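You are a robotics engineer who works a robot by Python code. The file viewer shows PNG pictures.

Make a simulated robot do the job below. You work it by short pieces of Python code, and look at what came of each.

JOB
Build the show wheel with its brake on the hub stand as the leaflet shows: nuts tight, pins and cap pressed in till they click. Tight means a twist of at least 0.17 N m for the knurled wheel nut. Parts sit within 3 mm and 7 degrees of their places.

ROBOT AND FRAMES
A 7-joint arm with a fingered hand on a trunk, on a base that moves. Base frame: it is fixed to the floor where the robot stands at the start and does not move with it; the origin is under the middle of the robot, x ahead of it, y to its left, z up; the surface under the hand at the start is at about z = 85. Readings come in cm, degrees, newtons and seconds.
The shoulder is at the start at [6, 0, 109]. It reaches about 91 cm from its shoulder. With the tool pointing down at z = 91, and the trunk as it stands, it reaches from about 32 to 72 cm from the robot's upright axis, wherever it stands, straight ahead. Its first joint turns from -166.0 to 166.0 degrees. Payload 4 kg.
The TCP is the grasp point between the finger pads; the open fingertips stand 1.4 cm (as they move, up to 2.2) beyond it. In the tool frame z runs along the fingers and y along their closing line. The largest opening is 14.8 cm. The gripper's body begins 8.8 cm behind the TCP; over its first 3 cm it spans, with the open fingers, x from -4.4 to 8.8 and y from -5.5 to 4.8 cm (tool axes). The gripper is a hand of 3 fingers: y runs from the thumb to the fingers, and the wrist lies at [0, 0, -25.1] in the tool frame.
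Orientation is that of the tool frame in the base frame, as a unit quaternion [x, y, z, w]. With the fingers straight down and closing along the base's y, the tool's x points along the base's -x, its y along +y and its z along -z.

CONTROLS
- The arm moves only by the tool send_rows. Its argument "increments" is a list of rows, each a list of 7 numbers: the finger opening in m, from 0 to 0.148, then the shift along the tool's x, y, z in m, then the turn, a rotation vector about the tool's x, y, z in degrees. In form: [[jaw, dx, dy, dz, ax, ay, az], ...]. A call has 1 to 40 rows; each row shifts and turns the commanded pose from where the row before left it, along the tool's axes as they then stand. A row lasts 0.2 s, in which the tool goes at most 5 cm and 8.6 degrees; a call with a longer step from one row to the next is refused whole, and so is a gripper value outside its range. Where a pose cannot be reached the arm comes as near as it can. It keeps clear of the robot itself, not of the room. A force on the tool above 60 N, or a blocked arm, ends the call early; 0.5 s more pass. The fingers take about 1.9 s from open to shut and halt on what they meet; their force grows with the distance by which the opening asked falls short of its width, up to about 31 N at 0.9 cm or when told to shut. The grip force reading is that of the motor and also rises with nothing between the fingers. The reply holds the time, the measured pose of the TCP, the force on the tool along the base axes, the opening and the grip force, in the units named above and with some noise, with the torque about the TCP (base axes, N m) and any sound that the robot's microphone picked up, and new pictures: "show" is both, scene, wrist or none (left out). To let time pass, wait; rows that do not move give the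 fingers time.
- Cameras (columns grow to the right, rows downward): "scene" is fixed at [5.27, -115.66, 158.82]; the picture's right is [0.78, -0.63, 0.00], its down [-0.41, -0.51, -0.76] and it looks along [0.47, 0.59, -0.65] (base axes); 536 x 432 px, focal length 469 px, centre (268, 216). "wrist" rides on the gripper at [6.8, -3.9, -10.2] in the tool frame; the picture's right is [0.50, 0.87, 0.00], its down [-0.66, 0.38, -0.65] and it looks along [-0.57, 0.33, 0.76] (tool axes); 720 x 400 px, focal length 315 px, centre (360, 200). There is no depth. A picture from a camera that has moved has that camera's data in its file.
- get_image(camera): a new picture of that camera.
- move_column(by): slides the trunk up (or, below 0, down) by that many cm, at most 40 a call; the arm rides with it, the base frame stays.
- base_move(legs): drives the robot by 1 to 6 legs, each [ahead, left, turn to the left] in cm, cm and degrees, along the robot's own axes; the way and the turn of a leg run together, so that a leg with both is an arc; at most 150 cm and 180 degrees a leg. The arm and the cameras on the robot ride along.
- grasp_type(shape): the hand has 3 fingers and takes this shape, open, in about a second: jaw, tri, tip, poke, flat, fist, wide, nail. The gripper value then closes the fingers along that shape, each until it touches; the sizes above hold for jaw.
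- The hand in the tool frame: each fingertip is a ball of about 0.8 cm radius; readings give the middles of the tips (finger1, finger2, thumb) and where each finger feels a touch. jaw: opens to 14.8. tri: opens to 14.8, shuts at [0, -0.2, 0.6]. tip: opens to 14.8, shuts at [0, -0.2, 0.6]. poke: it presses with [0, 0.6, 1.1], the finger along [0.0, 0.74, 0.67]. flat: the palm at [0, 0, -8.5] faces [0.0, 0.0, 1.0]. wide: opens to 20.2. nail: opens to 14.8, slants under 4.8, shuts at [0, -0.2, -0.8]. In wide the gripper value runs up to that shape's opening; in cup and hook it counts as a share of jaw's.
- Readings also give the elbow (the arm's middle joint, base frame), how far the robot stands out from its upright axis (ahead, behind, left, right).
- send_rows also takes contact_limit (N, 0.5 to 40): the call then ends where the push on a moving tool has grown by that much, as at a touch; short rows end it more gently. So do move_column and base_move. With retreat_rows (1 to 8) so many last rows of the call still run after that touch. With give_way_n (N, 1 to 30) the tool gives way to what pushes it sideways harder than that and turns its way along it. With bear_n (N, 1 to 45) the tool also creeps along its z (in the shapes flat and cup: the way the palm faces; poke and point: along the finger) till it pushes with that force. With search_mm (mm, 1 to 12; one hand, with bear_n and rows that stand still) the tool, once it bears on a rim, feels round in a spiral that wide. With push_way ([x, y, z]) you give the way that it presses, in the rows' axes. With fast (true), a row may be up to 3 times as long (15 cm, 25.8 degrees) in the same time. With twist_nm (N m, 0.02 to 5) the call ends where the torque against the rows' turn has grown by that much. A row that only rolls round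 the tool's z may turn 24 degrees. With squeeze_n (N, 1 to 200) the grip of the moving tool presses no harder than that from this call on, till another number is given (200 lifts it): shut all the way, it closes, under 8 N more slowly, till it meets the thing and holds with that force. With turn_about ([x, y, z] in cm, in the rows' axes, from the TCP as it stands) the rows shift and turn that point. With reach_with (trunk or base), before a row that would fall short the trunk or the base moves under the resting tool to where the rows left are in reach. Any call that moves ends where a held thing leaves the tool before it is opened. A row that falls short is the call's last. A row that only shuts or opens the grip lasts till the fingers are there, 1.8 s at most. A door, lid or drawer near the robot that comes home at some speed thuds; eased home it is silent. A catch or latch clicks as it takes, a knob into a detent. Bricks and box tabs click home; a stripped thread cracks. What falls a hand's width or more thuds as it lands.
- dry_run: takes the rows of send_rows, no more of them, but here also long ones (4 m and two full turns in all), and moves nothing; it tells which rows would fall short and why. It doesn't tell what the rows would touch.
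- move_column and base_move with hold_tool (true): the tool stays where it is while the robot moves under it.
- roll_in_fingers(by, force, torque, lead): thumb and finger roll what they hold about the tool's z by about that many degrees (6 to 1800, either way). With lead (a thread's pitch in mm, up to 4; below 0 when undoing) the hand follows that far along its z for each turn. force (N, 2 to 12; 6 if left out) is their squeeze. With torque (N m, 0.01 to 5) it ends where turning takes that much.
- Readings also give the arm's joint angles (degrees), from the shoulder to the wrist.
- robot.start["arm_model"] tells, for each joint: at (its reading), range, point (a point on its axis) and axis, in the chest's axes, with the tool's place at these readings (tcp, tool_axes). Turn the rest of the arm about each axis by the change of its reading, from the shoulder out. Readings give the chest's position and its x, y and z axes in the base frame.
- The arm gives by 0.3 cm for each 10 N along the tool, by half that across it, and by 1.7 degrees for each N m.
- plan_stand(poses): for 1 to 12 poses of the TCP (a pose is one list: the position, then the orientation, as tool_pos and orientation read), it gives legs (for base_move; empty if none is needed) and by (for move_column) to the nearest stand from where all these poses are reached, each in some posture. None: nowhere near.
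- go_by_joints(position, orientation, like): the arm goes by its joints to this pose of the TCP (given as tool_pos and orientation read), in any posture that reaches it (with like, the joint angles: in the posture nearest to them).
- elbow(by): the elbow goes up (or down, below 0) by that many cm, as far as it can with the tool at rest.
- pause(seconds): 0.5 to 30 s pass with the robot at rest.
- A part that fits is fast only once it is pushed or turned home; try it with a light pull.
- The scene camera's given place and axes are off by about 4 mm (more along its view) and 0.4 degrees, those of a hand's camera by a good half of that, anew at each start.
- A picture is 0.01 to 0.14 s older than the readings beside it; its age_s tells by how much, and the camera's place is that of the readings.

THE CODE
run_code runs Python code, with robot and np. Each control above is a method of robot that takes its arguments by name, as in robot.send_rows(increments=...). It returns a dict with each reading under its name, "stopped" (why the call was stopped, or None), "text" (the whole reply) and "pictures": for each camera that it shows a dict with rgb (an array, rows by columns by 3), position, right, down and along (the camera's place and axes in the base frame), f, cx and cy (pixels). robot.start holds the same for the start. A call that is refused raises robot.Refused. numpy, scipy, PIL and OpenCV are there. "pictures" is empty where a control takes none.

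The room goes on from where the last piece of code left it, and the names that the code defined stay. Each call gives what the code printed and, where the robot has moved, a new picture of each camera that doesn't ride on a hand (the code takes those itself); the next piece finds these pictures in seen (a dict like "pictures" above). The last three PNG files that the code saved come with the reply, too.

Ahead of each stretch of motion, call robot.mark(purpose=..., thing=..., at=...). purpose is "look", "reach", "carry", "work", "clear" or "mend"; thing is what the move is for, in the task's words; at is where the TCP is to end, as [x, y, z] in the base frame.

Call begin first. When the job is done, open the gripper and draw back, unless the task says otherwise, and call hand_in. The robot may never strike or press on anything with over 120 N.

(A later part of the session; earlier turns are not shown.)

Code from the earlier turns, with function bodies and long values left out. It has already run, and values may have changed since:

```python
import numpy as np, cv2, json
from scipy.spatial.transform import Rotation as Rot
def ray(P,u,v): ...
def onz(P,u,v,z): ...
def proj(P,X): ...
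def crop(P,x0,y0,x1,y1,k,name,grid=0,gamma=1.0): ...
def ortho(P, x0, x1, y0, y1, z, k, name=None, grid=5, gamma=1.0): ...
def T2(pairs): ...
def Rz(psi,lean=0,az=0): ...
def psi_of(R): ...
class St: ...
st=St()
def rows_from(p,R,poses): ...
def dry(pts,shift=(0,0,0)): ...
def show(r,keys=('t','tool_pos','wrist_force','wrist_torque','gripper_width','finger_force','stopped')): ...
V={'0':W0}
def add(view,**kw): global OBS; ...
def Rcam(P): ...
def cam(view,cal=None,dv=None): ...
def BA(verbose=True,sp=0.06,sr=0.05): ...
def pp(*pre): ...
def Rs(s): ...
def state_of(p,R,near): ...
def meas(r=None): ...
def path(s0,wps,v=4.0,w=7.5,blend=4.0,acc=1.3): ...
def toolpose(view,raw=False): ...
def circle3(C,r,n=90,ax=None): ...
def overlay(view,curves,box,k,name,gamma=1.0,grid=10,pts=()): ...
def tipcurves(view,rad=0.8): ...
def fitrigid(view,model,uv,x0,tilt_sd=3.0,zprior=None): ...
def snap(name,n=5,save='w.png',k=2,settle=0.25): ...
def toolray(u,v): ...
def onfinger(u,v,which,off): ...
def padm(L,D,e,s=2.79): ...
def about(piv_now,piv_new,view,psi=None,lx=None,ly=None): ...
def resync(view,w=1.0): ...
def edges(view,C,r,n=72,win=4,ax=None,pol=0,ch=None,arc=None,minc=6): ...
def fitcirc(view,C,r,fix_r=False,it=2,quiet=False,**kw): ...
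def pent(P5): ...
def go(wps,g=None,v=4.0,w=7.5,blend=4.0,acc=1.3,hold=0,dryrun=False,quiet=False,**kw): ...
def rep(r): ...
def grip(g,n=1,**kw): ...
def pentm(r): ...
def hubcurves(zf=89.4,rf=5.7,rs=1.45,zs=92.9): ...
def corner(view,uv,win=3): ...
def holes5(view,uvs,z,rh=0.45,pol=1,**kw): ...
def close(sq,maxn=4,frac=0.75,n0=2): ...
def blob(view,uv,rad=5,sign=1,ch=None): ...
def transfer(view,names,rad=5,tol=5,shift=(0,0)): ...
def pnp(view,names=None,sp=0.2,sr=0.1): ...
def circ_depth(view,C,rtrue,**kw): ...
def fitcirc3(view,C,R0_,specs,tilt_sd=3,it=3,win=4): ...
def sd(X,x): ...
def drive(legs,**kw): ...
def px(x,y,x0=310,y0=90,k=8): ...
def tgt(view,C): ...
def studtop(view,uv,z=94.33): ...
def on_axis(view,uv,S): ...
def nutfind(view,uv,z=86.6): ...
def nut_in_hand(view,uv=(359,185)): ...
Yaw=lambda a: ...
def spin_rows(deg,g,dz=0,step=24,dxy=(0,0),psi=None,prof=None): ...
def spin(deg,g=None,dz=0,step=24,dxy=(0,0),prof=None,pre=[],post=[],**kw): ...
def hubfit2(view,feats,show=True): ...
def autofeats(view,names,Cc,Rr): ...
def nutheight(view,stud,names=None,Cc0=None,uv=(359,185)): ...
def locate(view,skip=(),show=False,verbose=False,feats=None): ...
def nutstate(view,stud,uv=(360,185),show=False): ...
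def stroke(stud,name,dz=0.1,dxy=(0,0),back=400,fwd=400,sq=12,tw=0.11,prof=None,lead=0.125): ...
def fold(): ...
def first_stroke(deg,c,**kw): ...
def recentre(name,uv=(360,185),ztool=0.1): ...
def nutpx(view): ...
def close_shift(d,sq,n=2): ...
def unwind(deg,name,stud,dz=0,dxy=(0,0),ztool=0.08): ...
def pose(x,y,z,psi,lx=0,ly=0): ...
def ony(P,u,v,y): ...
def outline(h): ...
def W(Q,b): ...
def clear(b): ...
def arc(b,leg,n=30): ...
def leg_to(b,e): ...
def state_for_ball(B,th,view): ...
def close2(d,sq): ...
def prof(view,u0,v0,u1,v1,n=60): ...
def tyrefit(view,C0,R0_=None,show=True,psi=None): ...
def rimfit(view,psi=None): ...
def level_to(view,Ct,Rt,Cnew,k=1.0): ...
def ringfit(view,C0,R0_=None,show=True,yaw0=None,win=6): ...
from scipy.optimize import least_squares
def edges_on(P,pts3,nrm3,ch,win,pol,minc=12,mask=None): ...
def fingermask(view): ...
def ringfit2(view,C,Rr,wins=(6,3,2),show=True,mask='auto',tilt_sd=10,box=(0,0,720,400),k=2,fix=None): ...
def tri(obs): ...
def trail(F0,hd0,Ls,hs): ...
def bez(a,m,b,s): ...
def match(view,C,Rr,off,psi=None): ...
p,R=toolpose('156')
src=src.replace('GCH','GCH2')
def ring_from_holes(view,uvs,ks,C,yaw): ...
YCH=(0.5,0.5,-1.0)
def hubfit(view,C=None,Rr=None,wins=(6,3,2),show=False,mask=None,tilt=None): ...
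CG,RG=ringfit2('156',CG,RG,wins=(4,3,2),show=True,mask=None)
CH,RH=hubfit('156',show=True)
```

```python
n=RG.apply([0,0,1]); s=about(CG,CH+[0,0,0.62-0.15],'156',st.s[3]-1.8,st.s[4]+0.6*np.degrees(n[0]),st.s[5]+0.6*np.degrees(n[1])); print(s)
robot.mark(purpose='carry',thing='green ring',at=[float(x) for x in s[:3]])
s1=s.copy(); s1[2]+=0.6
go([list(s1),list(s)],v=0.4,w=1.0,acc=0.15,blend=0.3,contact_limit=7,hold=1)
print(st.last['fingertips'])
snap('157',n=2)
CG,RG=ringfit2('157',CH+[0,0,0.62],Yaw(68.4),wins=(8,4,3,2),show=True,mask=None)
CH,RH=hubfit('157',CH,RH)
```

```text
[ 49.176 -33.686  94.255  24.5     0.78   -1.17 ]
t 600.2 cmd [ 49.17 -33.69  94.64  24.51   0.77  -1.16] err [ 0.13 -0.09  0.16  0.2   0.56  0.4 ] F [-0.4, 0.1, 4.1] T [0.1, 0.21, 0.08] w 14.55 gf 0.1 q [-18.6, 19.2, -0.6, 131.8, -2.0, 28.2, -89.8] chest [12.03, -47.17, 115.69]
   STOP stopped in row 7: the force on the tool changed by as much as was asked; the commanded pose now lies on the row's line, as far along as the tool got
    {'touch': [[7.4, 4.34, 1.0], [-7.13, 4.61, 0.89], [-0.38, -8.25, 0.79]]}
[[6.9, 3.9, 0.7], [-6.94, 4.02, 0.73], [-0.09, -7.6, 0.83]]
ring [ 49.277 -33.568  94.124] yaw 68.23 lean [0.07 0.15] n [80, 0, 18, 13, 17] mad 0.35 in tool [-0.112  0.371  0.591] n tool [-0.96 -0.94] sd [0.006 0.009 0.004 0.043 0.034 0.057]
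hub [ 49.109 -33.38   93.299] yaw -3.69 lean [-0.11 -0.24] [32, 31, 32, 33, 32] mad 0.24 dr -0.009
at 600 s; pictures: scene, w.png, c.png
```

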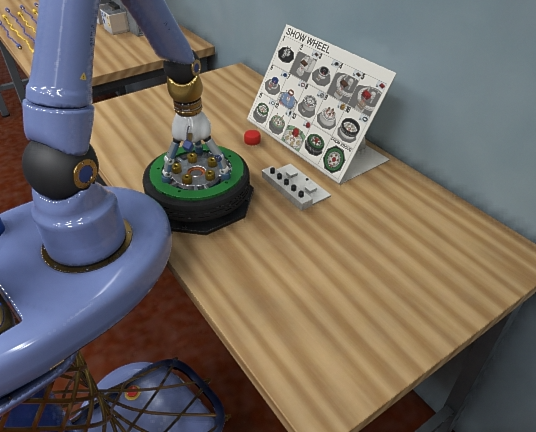

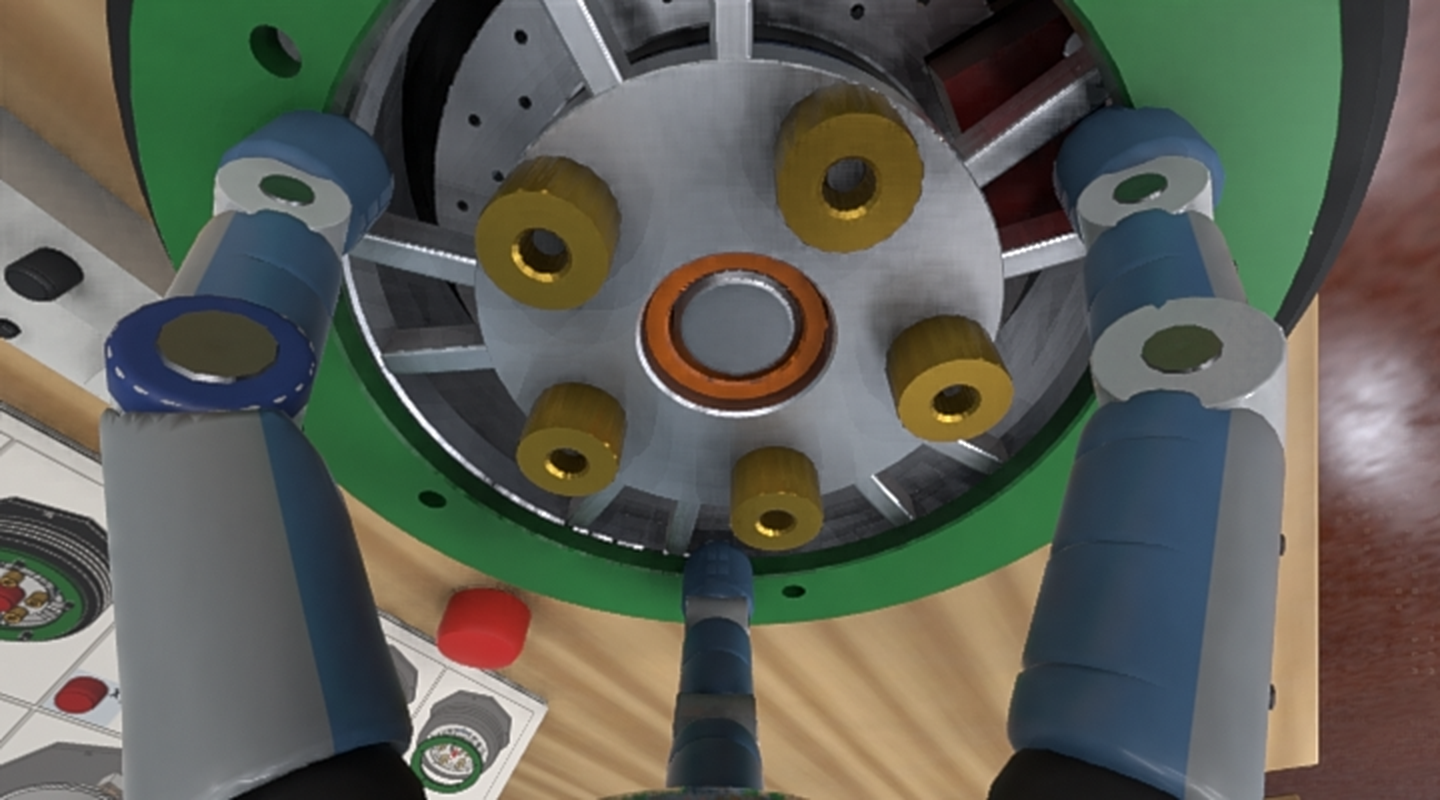

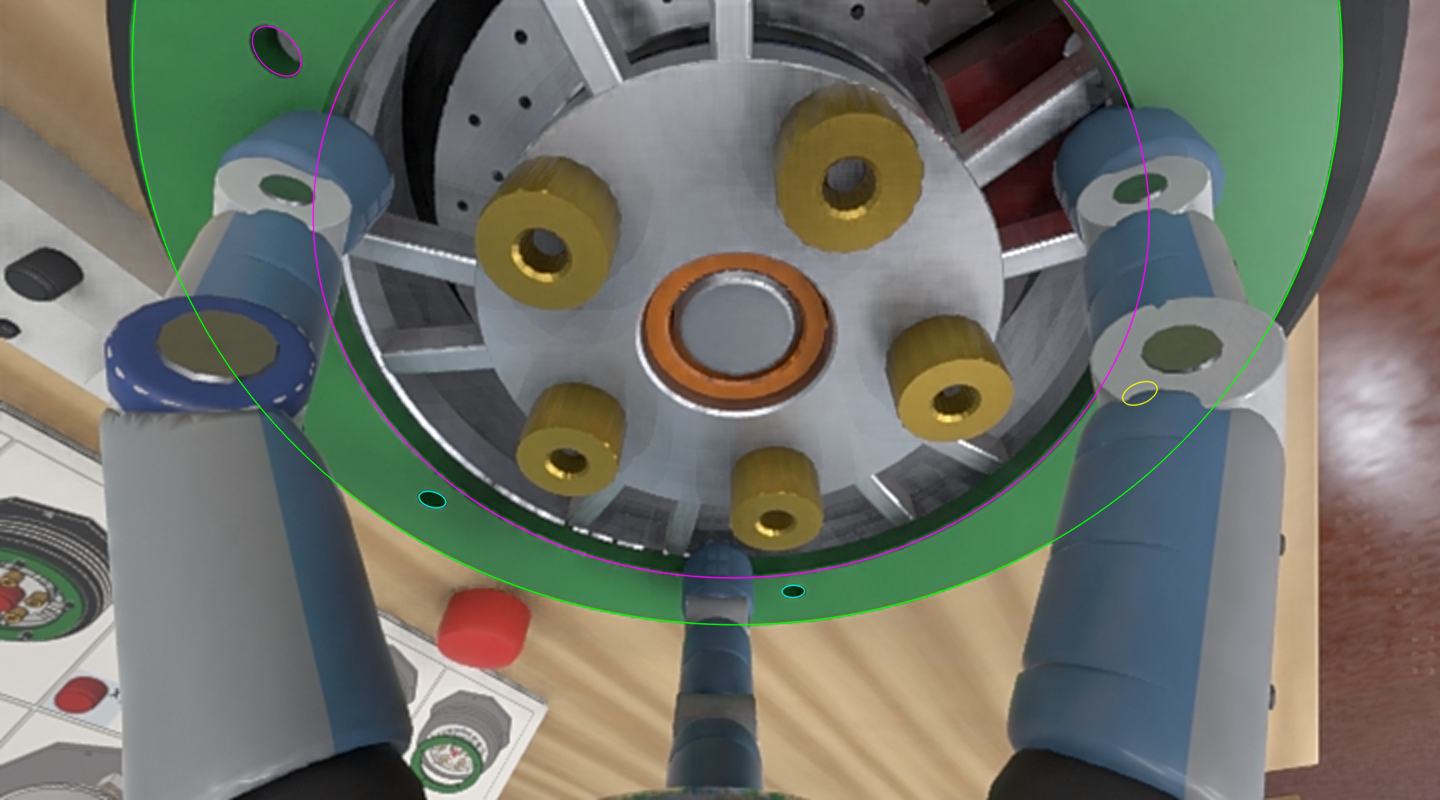

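```python
s=match('157',np.r_[CH[:2],CG[2]],RH,[-0.09,0.04,0.1]); print(s)
robot.mark(purpose='work',thing='green ring',at=[float(x) for x in s[:3]])
go([list(s)],g=13.6,v=0.2,w=0.6,acc=0.1,contact_limit=10,hold=2)
print(st.last['fingertips'])
def both(k,show=True):
    global CG,RG,CH,RH
    snap(k); CH,RH=hubfit(k,CH,RH,tilt=RG if False else None); CG,RG=ringfit2(k,np.r_[CH[:2],CH[2]+0.75],RG,wins=(8,4,3,2),show=show,mask=None)
    print('ring-hub',np.round(RH.inv().apply(CG-CH),3),np.round(CG-CH,3),'dyaw %.2f'%((RH.inv()*RG).as_rotvec(degrees=True)[2]-72))
both('158')
```

```text
[ 48.901 -33.194  94.141  24.513  -0.304  -0.316]
t 601.5 cmd [ 49.07 -33.5   94.45  24.51   0.37  -0.84] err [0.08 0.01 0.29 0.2  0.34 0.3 ] F [0.6, 0.4, 0.1] T [0.05, -0.03, 0.04] w 12.9 gf 0.0 q [-18.6, 19.2, -0.2, 131.4, -1.6, 28.9, -89.7] chest [12.04, -47.19, 115.67]
   STOP stopped in row 4: the held thing left the tool; the commanded pose is now the measured one
    {'touch': [[6.88, 4.65, 0.62], [-7.04, 4.5, 0.58], None]}
[[6.48, 3.71, 0.61], [-6.5, 3.9, 0.7], [0.03, -7.59, 0.61]]
hub [ 49.037 -33.326  93.331] yaw -3.66 lean [-0.19 -0.18] [31, 31, 32, 34, 32] mad 0.22 dr -0.008
ring [ 49.243 -33.541  94.162] yaw 68.28 lean [0.07 0.22] n [91, 18, 15, 18] mad 0.51 in tool [-0.087 -0.083  0.67 ] n tool [-0.7  -0.66] sd [0.007 0.011 0.004 0.049 0.036 0.065]
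ring-hub [ 0.222 -0.199  0.83 ] [ 0.206 -0.215  0.83 ] dyaw -0.06
at 602 s; pictures: scene, w.png, c.png
```

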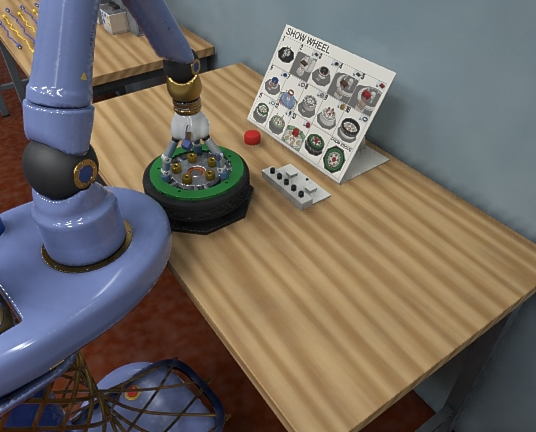

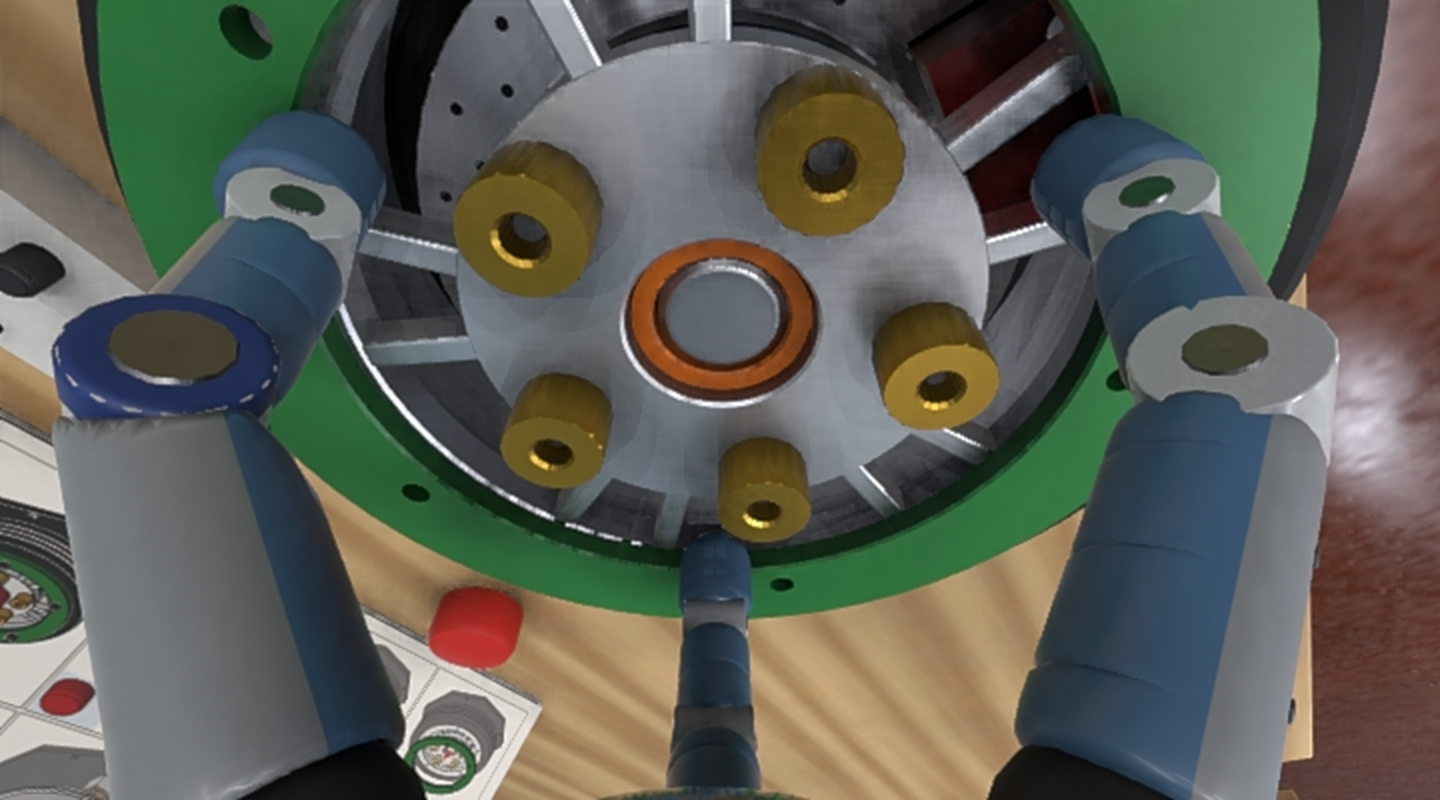

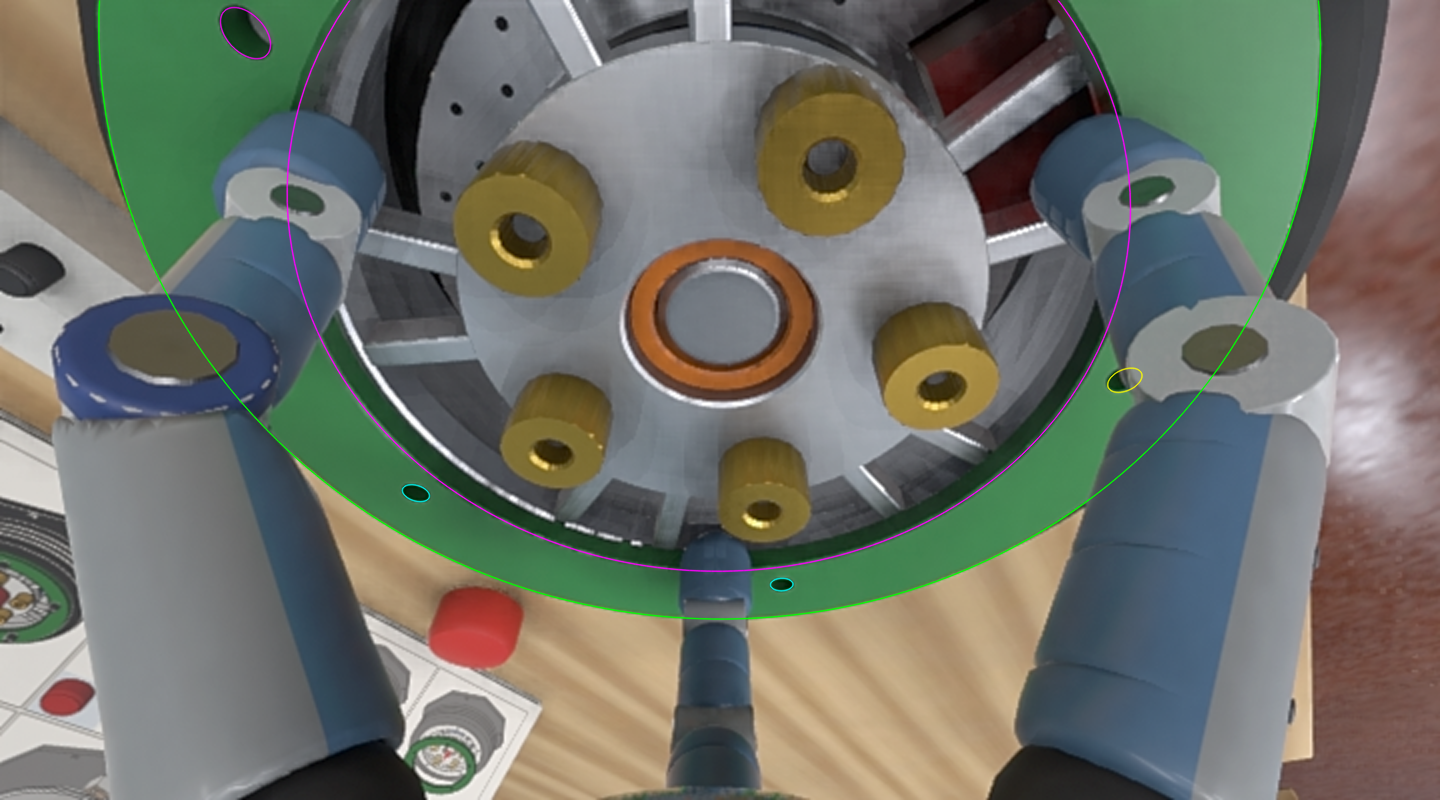

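```python
p,R=toolpose('158'); fold(); st.s[:3]=p
s=match('158',np.r_[CH[:2]+[-0.05,0.05],CG[2]],RH,[-0.09,0.04,0.15]); print(s)
s1=s.copy(); s1[:2]=st.s[:2]+0.25*(s[:2]-st.s[:2])
go([list(s1),list(s)],g=13.6,v=0.2,w=0.6,acc=0.1,blend=0.2,contact_limit=10,hold=2)
print(st.last['fingertips'])
both('159')
```

```text
[ 48.921 -33.35   94.311  24.71    0.055   0.162]
t 603.1 cmd [ 48.92 -33.35  94.31  24.71   0.05   0.16] err [ 0.01 -0.02  0.38 -0.11  0.06 -0.14] F [1.37, -1.06, 0.32] T [0.01, 0.03, 0.0] w 13.48 gf 0.1 q [-17.5, 19.7, 0.6, 131.3, -0.4, 28.9, -91.1] chest [12.07, -47.18, 115.69]
    {'touch': [[6.89, 4.48, 0.54], [-7.07, 4.56, 0.5], None]}
[[6.48, 3.71, 0.61], [-6.46, 3.78, 0.57], [0.03, -7.59, 0.61]]
hub [ 49.088 -33.373  93.265] yaw -3.56 lean [-0.16 -0.07] [31, 32, 32, 33, 32] mad 0.27 dr -0.008
ring [ 49.22  -33.568  94.088] yaw 68.38 lean [0.02 0.23] n [86, 18, 10, 18, 18] mad 0.45 in tool [-0.11  -0.121  0.455] n tool [-0.17  0.14] sd [0.006 0.007 0.003 0.035 0.029 0.04 ]
ring-hub [ 0.146 -0.185  0.823] [ 0.132 -0.195  0.823] dyaw -0.06
at 603 s; pictures: scene, w.png, c.png
```

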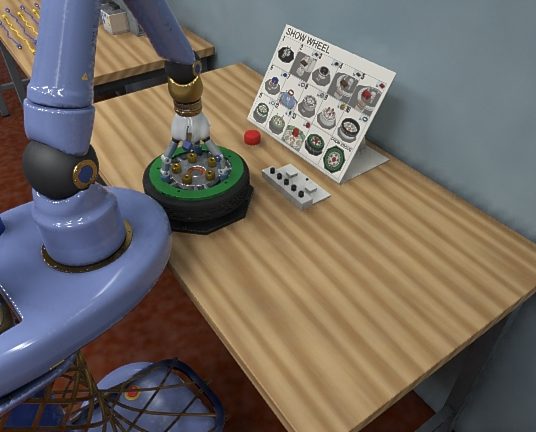

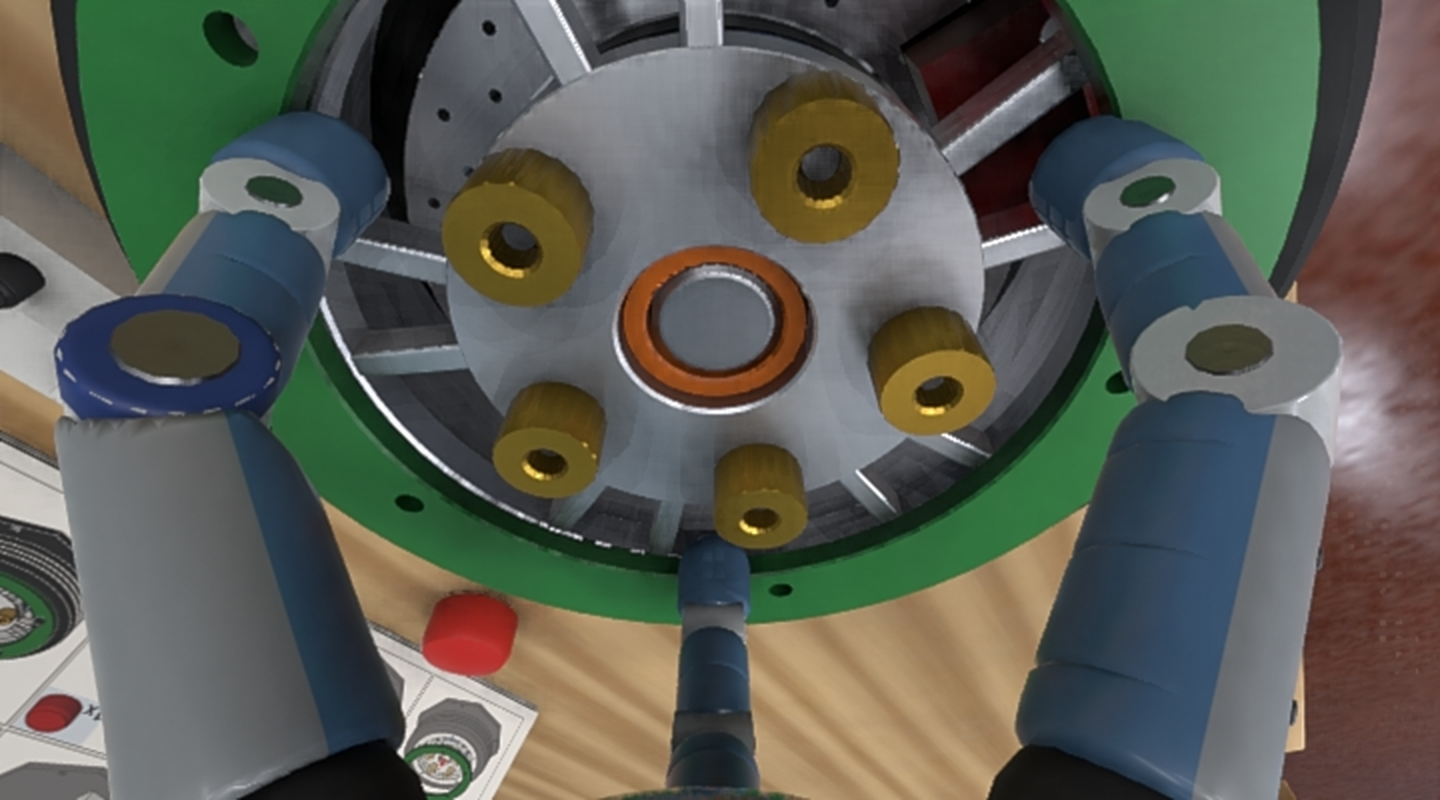

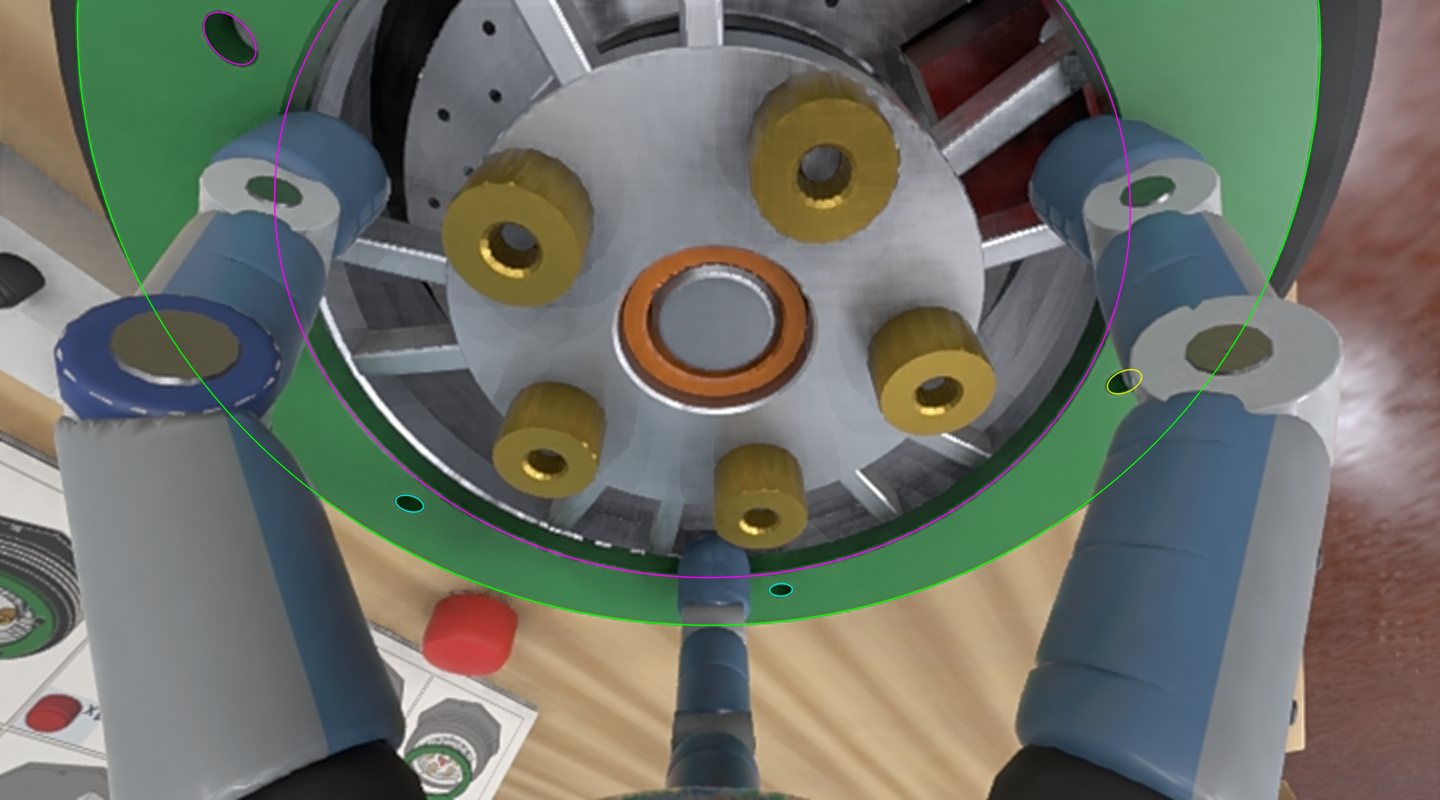

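```python
def darkspot(P,X,rad=0.33):
    c=proj(P,X); uv=proj(P,circle3(X,rad)); rr=np.linalg.norm(uv-c,axis=1).max()+5
    if c[0]-rr<1 or c[1]-rr<1 or c[0]+rr>718 or c[1]+rr>398 or (X-P['position'])@P['along']<3: return None
    t=np.radians(np.arange(0,360,15.)); e=np.stack([np.cos(t),np.sin(t),0*t],1); X=X.copy()
    for win in (4,2):
        uv,i=edges_on(P,X+rad*e,e,(0.33,0.34,0.33),win,1,minc=3)
        if len(uv)<16: return None
        Q=np.array([onz(P,*q,X[2]) for q in uv]); s=least_squares(lambda x:(np.hypot(Q[:,0]-x[0],Q[:,1]-x[1])-x[2])/0.02,[X[0],X[1],rad],loss='soft_l1'); X[:2]=s.x[:2]
    if abs(s.x[2]-rad)>0.05 or np.median(np.abs(s.fun))>1: return None
    return X
import io,contextlib
res={k:[] for k in range(5)}
for k in [str(i) for i in range(112,132)]+['156']:
    if k not in V: continue
    P=cam(k)
    if np.linalg.norm(P['position']-[49,-33,100])>22: continue
    try:
        with contextlib.redirect_stdout(io.StringIO()) as f: C_,R_=hubfit(k)
    except Exception as e: continue
    line=f.getvalue().strip()
    if line.count('3')<3 or len(eval(line[line.rindex('['):line.rindex(']')+1]))<5: continue
    print(k,line)
    for j in range(5):
        X=darkspot(P,C_+R_.apply(Yaw(72*j).apply([9.2,0,0])))
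        if X is not None:
            q=R_.inv().apply(X-C_)-Yaw(72*j).apply([9.2,0,0]); res[j].append(q[:2]); print('    hole',j,np.round(q[:2],3),'rad/tan',np.round(Yaw(-72*j).apply(q)[:2],3))
```

```text
126 hub [ 49.043 -33.424  93.382] yaw -3.48 lean [-0.08  0.05] [32, 31, 33, 33, 32] mad 0.26 dr -0.006
    hole 0 [ 0.017 -0.115] rad/tan [ 0.017 -0.115]
    hole 1 [ 0.162 -0.029] rad/tan [ 0.022 -0.163]
    hole 4 [-0.097 -0.028] rad/tan [-0.003 -0.101]
127 hub [ 49.039 -33.421  93.392] yaw -3.49 lean [-0.07  0.07] [32, 31, 32, 33, 32] mad 0.26 dr -0.007
    hole 0 [ 0.017 -0.118] rad/tan [ 0.017 -0.118]
    hole 1 [ 0.159 -0.027] rad/tan [ 0.024 -0.159]
    hole 4 [-0.103 -0.025] rad/tan [-0.008 -0.105]
128 hub [ 49.125 -33.464  93.362] yaw -3.63 lean [-0.08  0.03] [31, 32, 33, 32, 31] mad 0.27 dr -0.005
    hole 1 [ 0.163 -0.033] rad/tan [ 0.019 -0.165]
    hole 4 [-0.103 -0.027] rad/tan [-0.007 -0.106]
129 hub [ 49.108 -33.317  93.221] yaw -3.57 lean [-0.13 -0.05] [31, 31, 32, 33, 31] mad 0.26 dr -0.005
    hole 1 [ 0.144 -0.04 ] rad/tan [ 0.006 -0.149]
    hole 4 [-0.091 -0.038] rad/tan [ 0.008 -0.099]
130 hub [ 49.076 -33.37   93.385] yaw -3.59 lean [-0.11 -0.05] [31, 32, 33, 33, 31] mad 0.38 dr -0.007
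    hole 0 [ 0.022 -0.127] rad/tan [ 0.022 -0.127]
    hole 1 [ 0.15  -0.045] rad/tan [ 0.004 -0.157]
    hole 4 [-0.095 -0.03 ] rad/tan [-0.001 -0.099]
156 hub [ 49.01  -33.414  93.449] yaw -3.64 lean [-0.11 -0.14] [31, 31, 32, 33, 32] mad 0.22 dr -0.012
    hole 1 [ 0.143 -0.035] rad/tan [ 0.011 -0.147]
at 603 s; pictures: none, as the robot has not moved
```

```python
def rimpose(): return CH+RH.apply([0.025,0.01,0]),RH*Yaw(-0.83)
def both(k,show=False):
    global CG,RG,CH,RH
    snap(k); CH,RH=hubfit(k,CH,RH); CG,RG=ringfit2(k,np.r_[CH[:2],CH[2]+0.8],RG,wins=(8,4,3,2),show=show,mask=None)
    Cr,Rr=rimpose(); e=CG-Cr; e[:2]-=e[2]*Rr.apply([0,0,1])[:2]; dy=(Rr.inv()*RG).as_rotvec(degrees=True)[2]-72
    print('ring-rim',np.round(e,3),'dyaw %.2f'%dy); return e,dy
go([[st.s[0]-0.07,st.s[1]+0.11,st.s[2]-0.2,st.s[3]-0.8,None,None]],g=14.0,v=0.1,w=0.3,acc=0.05,contact_limit=10,hold=1)
print(st.last['fingertips'])
e,dy=both('160')
```

```text
t 604.6 cmd [ 48.85 -33.24  94.11  23.91   0.05   0.16] err [ 0.01 -0.07  0.41  0.22  0.06 -0.14] F [1.1, -2.5, 1.5] T [0.03, 0.03, 0.03] w 13.93 gf 0.0 q [-17.7, 19.9, 0.5, 131.5, -0.3, 28.6, -90.5] chest [12.05, -47.19, 115.69]
    {'touch': [[7.13, 4.43, 0.52], [-7.17, 4.54, 0.46], [-0.02, -8.47, 0.55]]}
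[[6.57, 3.77, 0.61], [-6.62, 3.87, 0.6], [-0.01, -7.71, 0.58]]
hub [ 48.977 -33.361  93.345] yaw -3.53 lean [-0.18 -0.07] [31, 31, 31, 33, 32] mad 0.28 dr -0.008
ring [ 48.892 -33.327  94.173] yaw 68.03 lean [0.03 0.24] n [85, 18, 18, 18] mad 0.42 in tool [-0.078  0.059  0.289] n tool [-0.22  0.22] sd [0.006 0.01  0.004 0.045 0.033 0.062]
ring-rim [-0.108  0.027  0.828] dyaw 0.39
at 605 s; pictures: scene, w.png
```

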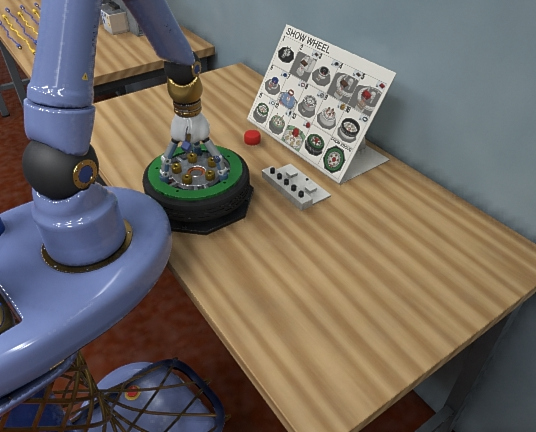

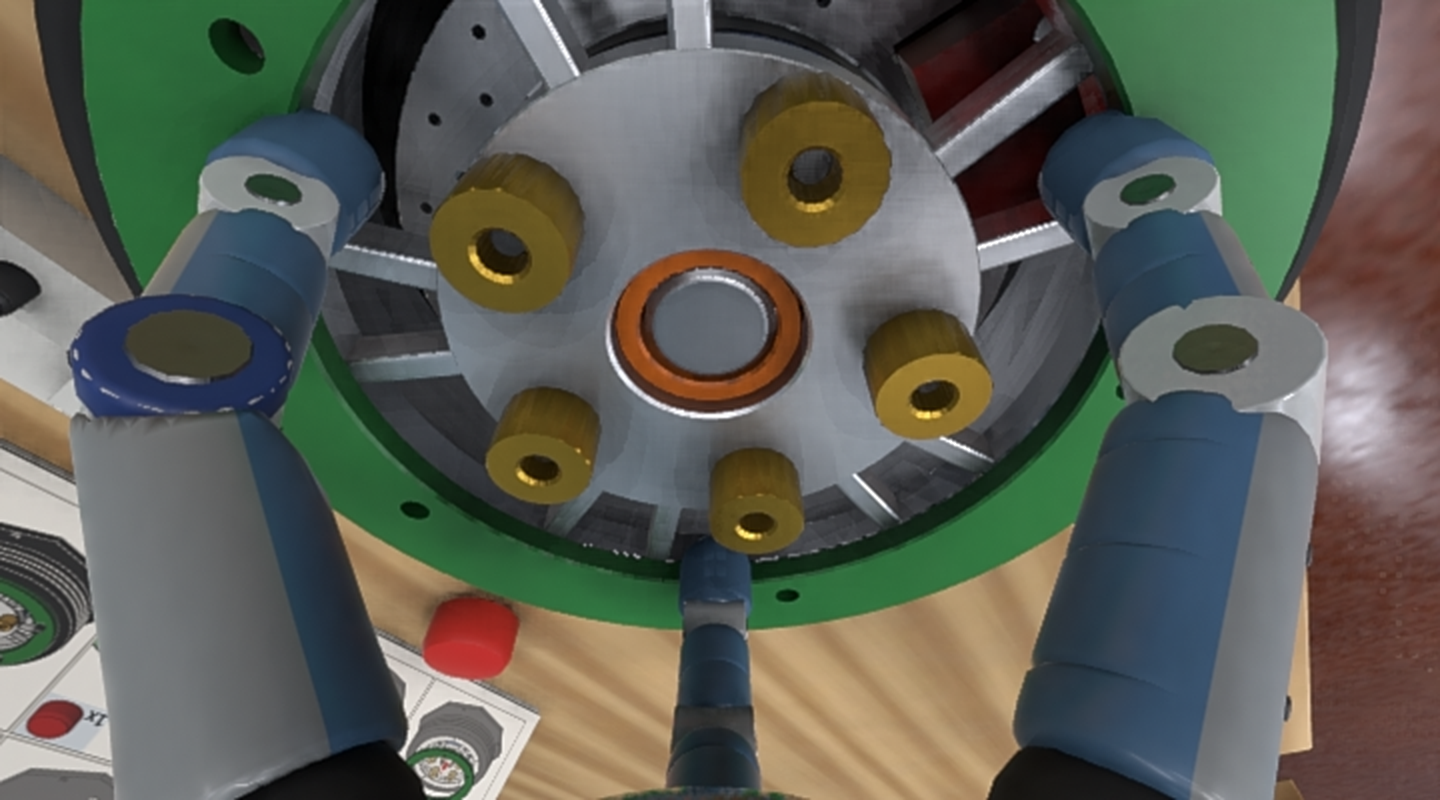

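```python
go([[st.s[0]+0.17,st.s[1]-0.06,None,st.s[3]-0.45,None,None]],v=0.07,w=0.2,acc=0.05,contact_limit=10,hold=1)
print(st.last['fingertips'])
e,dy=both('161')
```

```text
t 606.1 cmd [ 49.02 -33.3   94.11  23.46   0.05   0.16] err [0.08 0.15 0.31 0.19 0.19 0.36] F [0.7, -1.3, 2.1] T [0.05, -0.01, 0.03] w 13.99 gf 0.1 q [-17.4, 19.9, 0.7, 131.5, 0.1, 28.1, -90.6] chest [12.04, -47.18, 115.69]
    {'touch': [[7.2, 4.51, 0.59], [-7.11, 4.52, 0.64], [-0.03, -8.36, 0.46]]}
[[6.71, 3.94, 0.58], [-6.56, 3.85, 0.65], [-0.01, -7.71, 0.58]]
hub [ 48.943 -33.269  93.412] yaw -3.57 lean [-0.16 -0.1 ] [31, 31, 31, 33, 32] mad 0.27 dr -0.008
ring [ 48.941 -33.121  94.238] yaw 67.75 lean [0.06 0.19] n [85, 18, 18, 18] mad 0.54 in tool [-0.003  0.093  0.266] n tool [-0.66  0.46] sd [0.007 0.009 0.004 0.045 0.034 0.064]
ring-rim [-0.026  0.141  0.827] dyaw 0.15
at 606 s; pictures: scene, w.png
```

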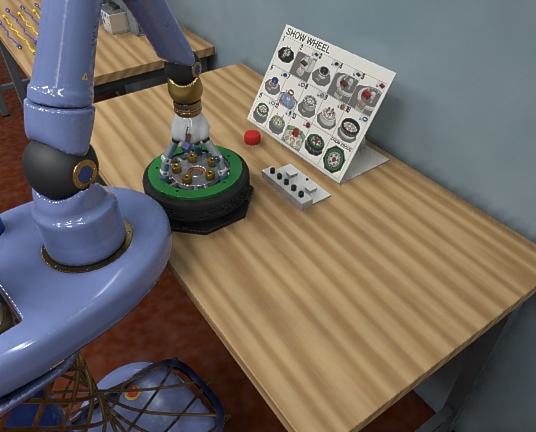

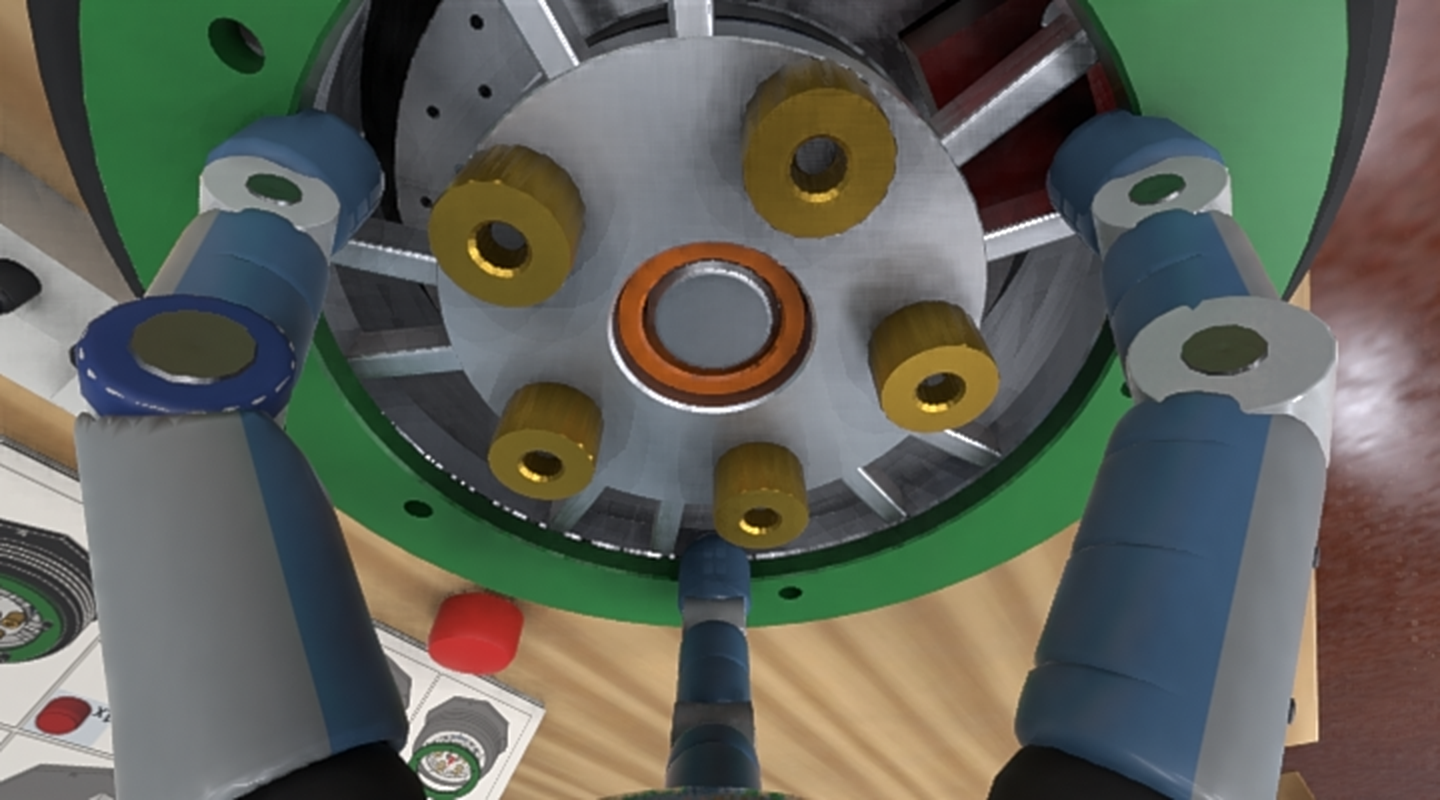

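```python
def holeview(k,j,name,half=22,kk=16):
    P=cam(k); Cr,Rr=rimpose(); t=np.linspace(0,2*np.pi,80); cc=lambda C,R_,r,o:C+R_.apply(np.stack([r*np.cos(t),r*np.sin(t),0*t],1)+o)
    o=Yaw(72*(j-1)).apply([9.2,0,0]); c=proj(P,CG+RG.apply(o)); x0,y0=int(max(0,c[0]-half)),int(max(0,c[1]-half))
    overlay(k,[cc(CG,RG,0.345,o),cc(CG,RG,0.345,o+[0,0,-0.8]),cc(Cr,Rr,0.33,Yaw(72*j).apply([9.2,0,0]))],(x0,y0,x0+2*half,y0+2*half),kk,name,grid=0,gamma=0.5)
holeview('161',4,'h.png'); crop(V['161'],96,0,140,44,16,'h2.png',grid=0,gamma=0.5)
```

```text
at 606 s; pictures: h.png, h2.png
```

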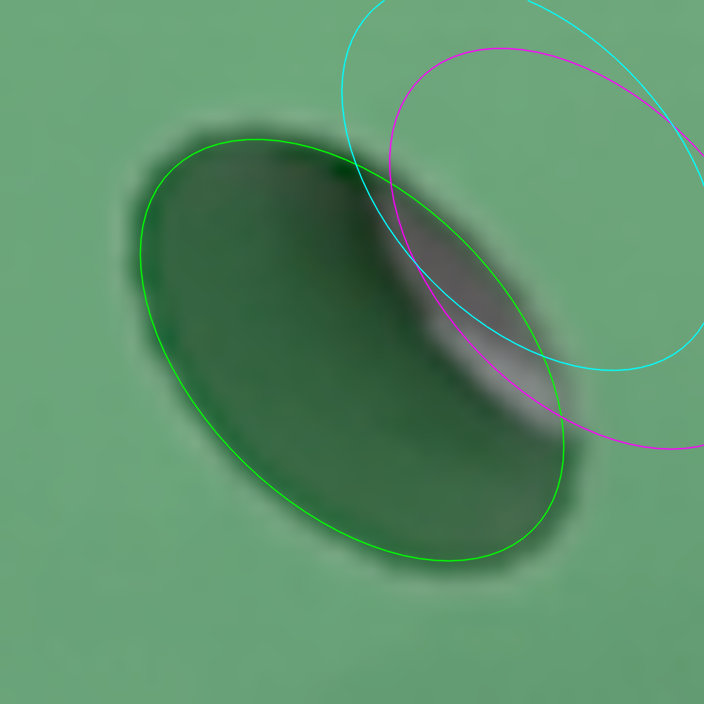

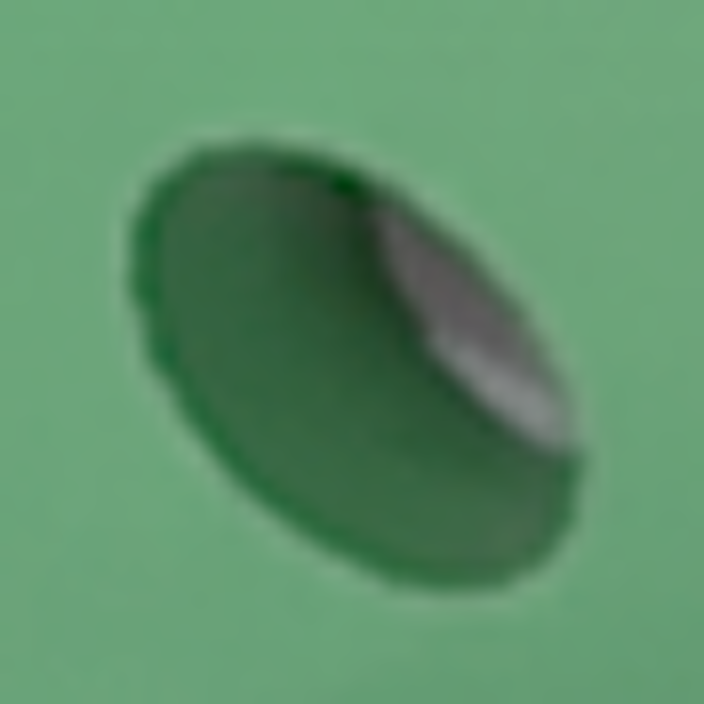

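```python
go([[st.s[0]+0.02,st.s[1]-0.19,None,st.s[3]-0.15,None,None]],v=0.1,w=0.2,acc=0.06,hold=1)
e,dy=both('162')
```

```text
t 607.4 cmd [ 49.04 -33.49  94.11  23.31   0.05   0.16] err [-0.01  0.08  0.31 -0.13  0.24  0.13] F [-0.9, 1.3, 2.1] T [0.01, -0.08, 0.01] w 14.05 gf 0.1 q [-17.3, 19.8, 0.5, 131.5, 0.1, 28.2, -90.4] chest [12.04, -47.16, 115.69]
    {'touch': [[7.2, 4.51, 0.51], [-7.09, 4.51, 0.54], [-0.01, -8.33, 0.43]]}
hub [ 48.976 -33.257  93.206] yaw -3.52 lean [-0.19 -0.13] [31, 31, 31, 33, 32] mad 0.27 dr -0.007
ring [ 49.018 -33.253  94.035] yaw 67.26 lean [0.02 0.18] n [87, 0, 18, 18, 18] mad 0.44 in tool [-0.053  0.131  0.31 ] n tool [-0.58  0.38] sd [0.007 0.009 0.003 0.045 0.034 0.063]
ring-rim [ 0.019 -0.003  0.828] dyaw -0.38
at 607 s; pictures: scene, w.png
```

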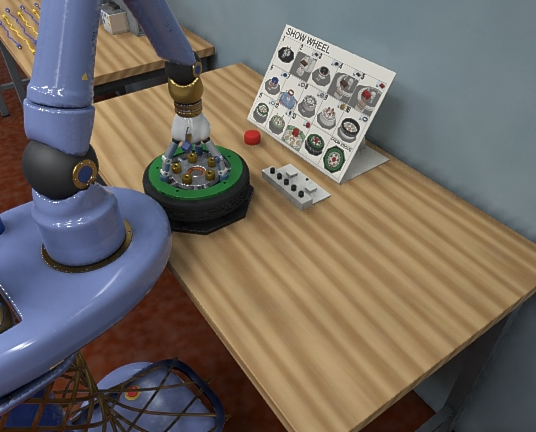

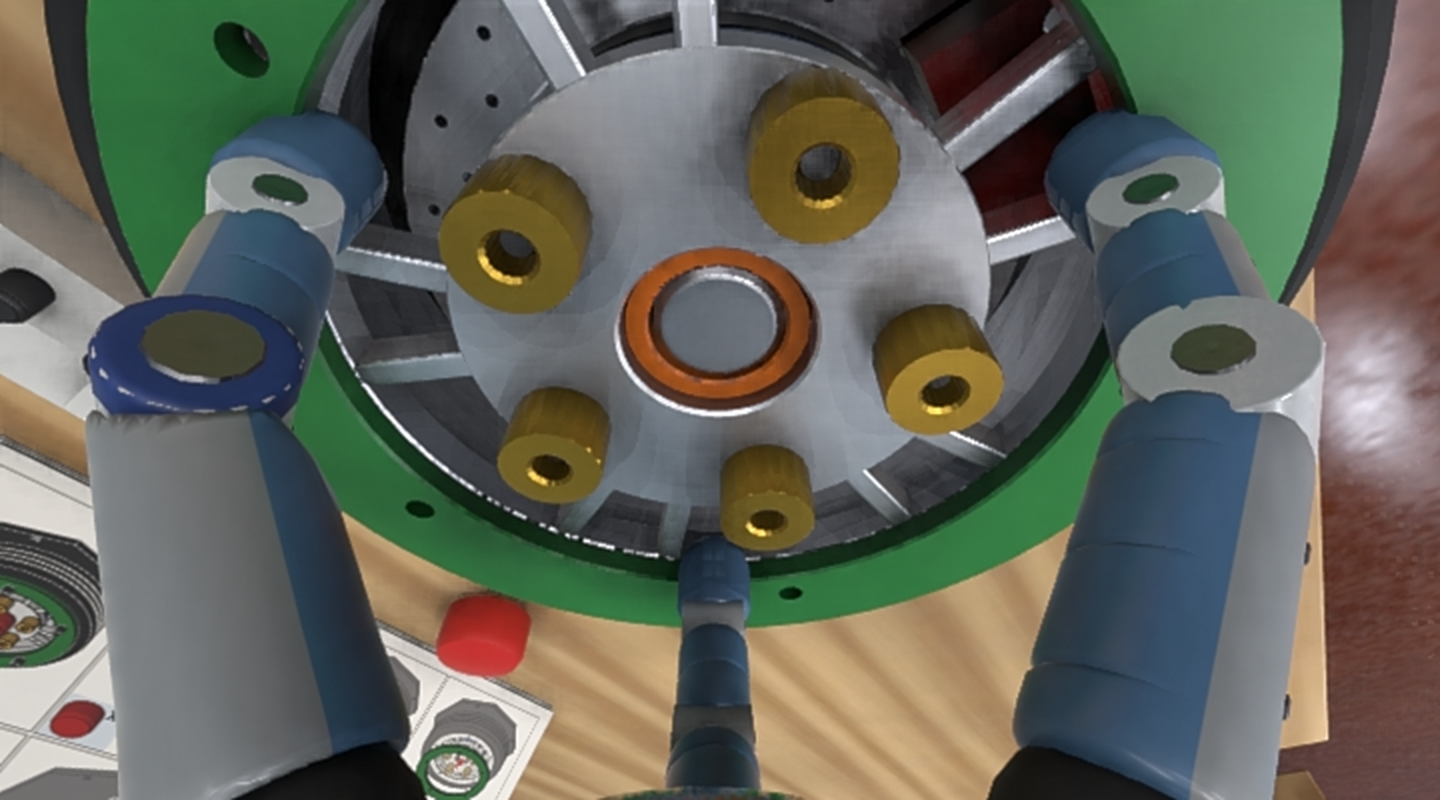

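```python
robot.mark(purpose='clear',thing='green ring',at=[float(x) for x in st.s[:3]])
r=grip(12.8,n=2)
if r['stopped']:
    fold(); st.s[:3]=toolpose(robot.get_image(camera='wrist')['pictures']['wrist'])[0]
e,dy=both('163')
HO={n:np.r_[np.array([49.05,-33.38])+9.2*np.array([np.cos(np.radians(-4.4+72*k)),np.sin(np.radians(-4.4+72*k))]),94.15] for k,n in enumerate('DCBAE')}
def test(poses,g=2.4):
    rows=rows_from(st.s[:3],Rs(st.s),[(np.array(q[:3],float),Rs(np.array(list(q)+[0,0],float)),g) for q in poses]); print(robot.dry_run(increments=rows)['text'])
for n in 'AB':
    print(n,HO[n]); test([[49,-33.4,99,-3.4],[*HO[n][:2],99,-3.4],[*HO[n][:2],94.1,-3.4]])
test([[49,-33.4,99,-3.4],[75.2,-20.3,95,-3.4],[75.2,-20.3,86.5,-3.4]])
```

```text
t 608.3 cmd [ 49.04 -33.49  94.11  23.31   0.05   0.16] err [ 0.16  0.16  0.27 -0.13  0.12  0.11] F [-0.7, 0.48, 0.57] T [-0.02, -0.02, 0.03] w 12.76 gf 0.0 q [-17.2, 20.0, 0.5, 131.5, 0.2, 28.2, -90.5] chest [12.06, -47.17, 115.69]
   tips [[5.81, 3.25, 0.72], [-5.88, 3.38, 0.72], [-0.06, -6.95, 0.72]] r [6.66 6.78 6.95]
hub [ 48.979 -33.372  93.291] yaw -3.56 lean [-0.12 -0.09] [31, 31, 31, 33, 32] mad 0.24 dr -0.007
ring [ 49.03  -33.37   94.117] yaw 67.20 lean [0.08 0.2 ] n [87, 0, 18, 18, 18] mad 0.50 in tool [-0.059  0.164  0.213] n tool [-0.49  0.42] sd [0.007 0.009 0.003 0.044 0.034 0.061]
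ring-rim [ 0.027 -0.006  0.826] dyaw -0.41
A [ 41.214 -38.201  94.15 ]
would fall short: row 3 (row 3: joint 4 at its end (1 is at the shoulder); short by 3.7 cm and 0.0 degrees; the last pose is in reach with the trunk moved by -5.0 cm; with reach_with the robot looks for a place from which the rows are in reach)
fingertips at the last pose, as now bent (base frame): [[35.7, -34.5, 93.7], [47.3, -35.1, 93.7], [40.9, -45.2, 93.7]]
B [ 42.044 -27.417  94.15 ]
every row is in reach
fingertips at the last pose, as now bent (base frame): [[36.5, -23.7, 93.7], [48.1, -24.3, 93.7], [41.7, -34.4, 93.7]]
every row is in reach
fingertips at the last pose, as now bent (base frame): [[69.7, -16.6, 86.2], [81.3, -17.2, 86.2], [74.9, -27.2, 86.2]]
at 608 s; pictures: scene, w.png
```

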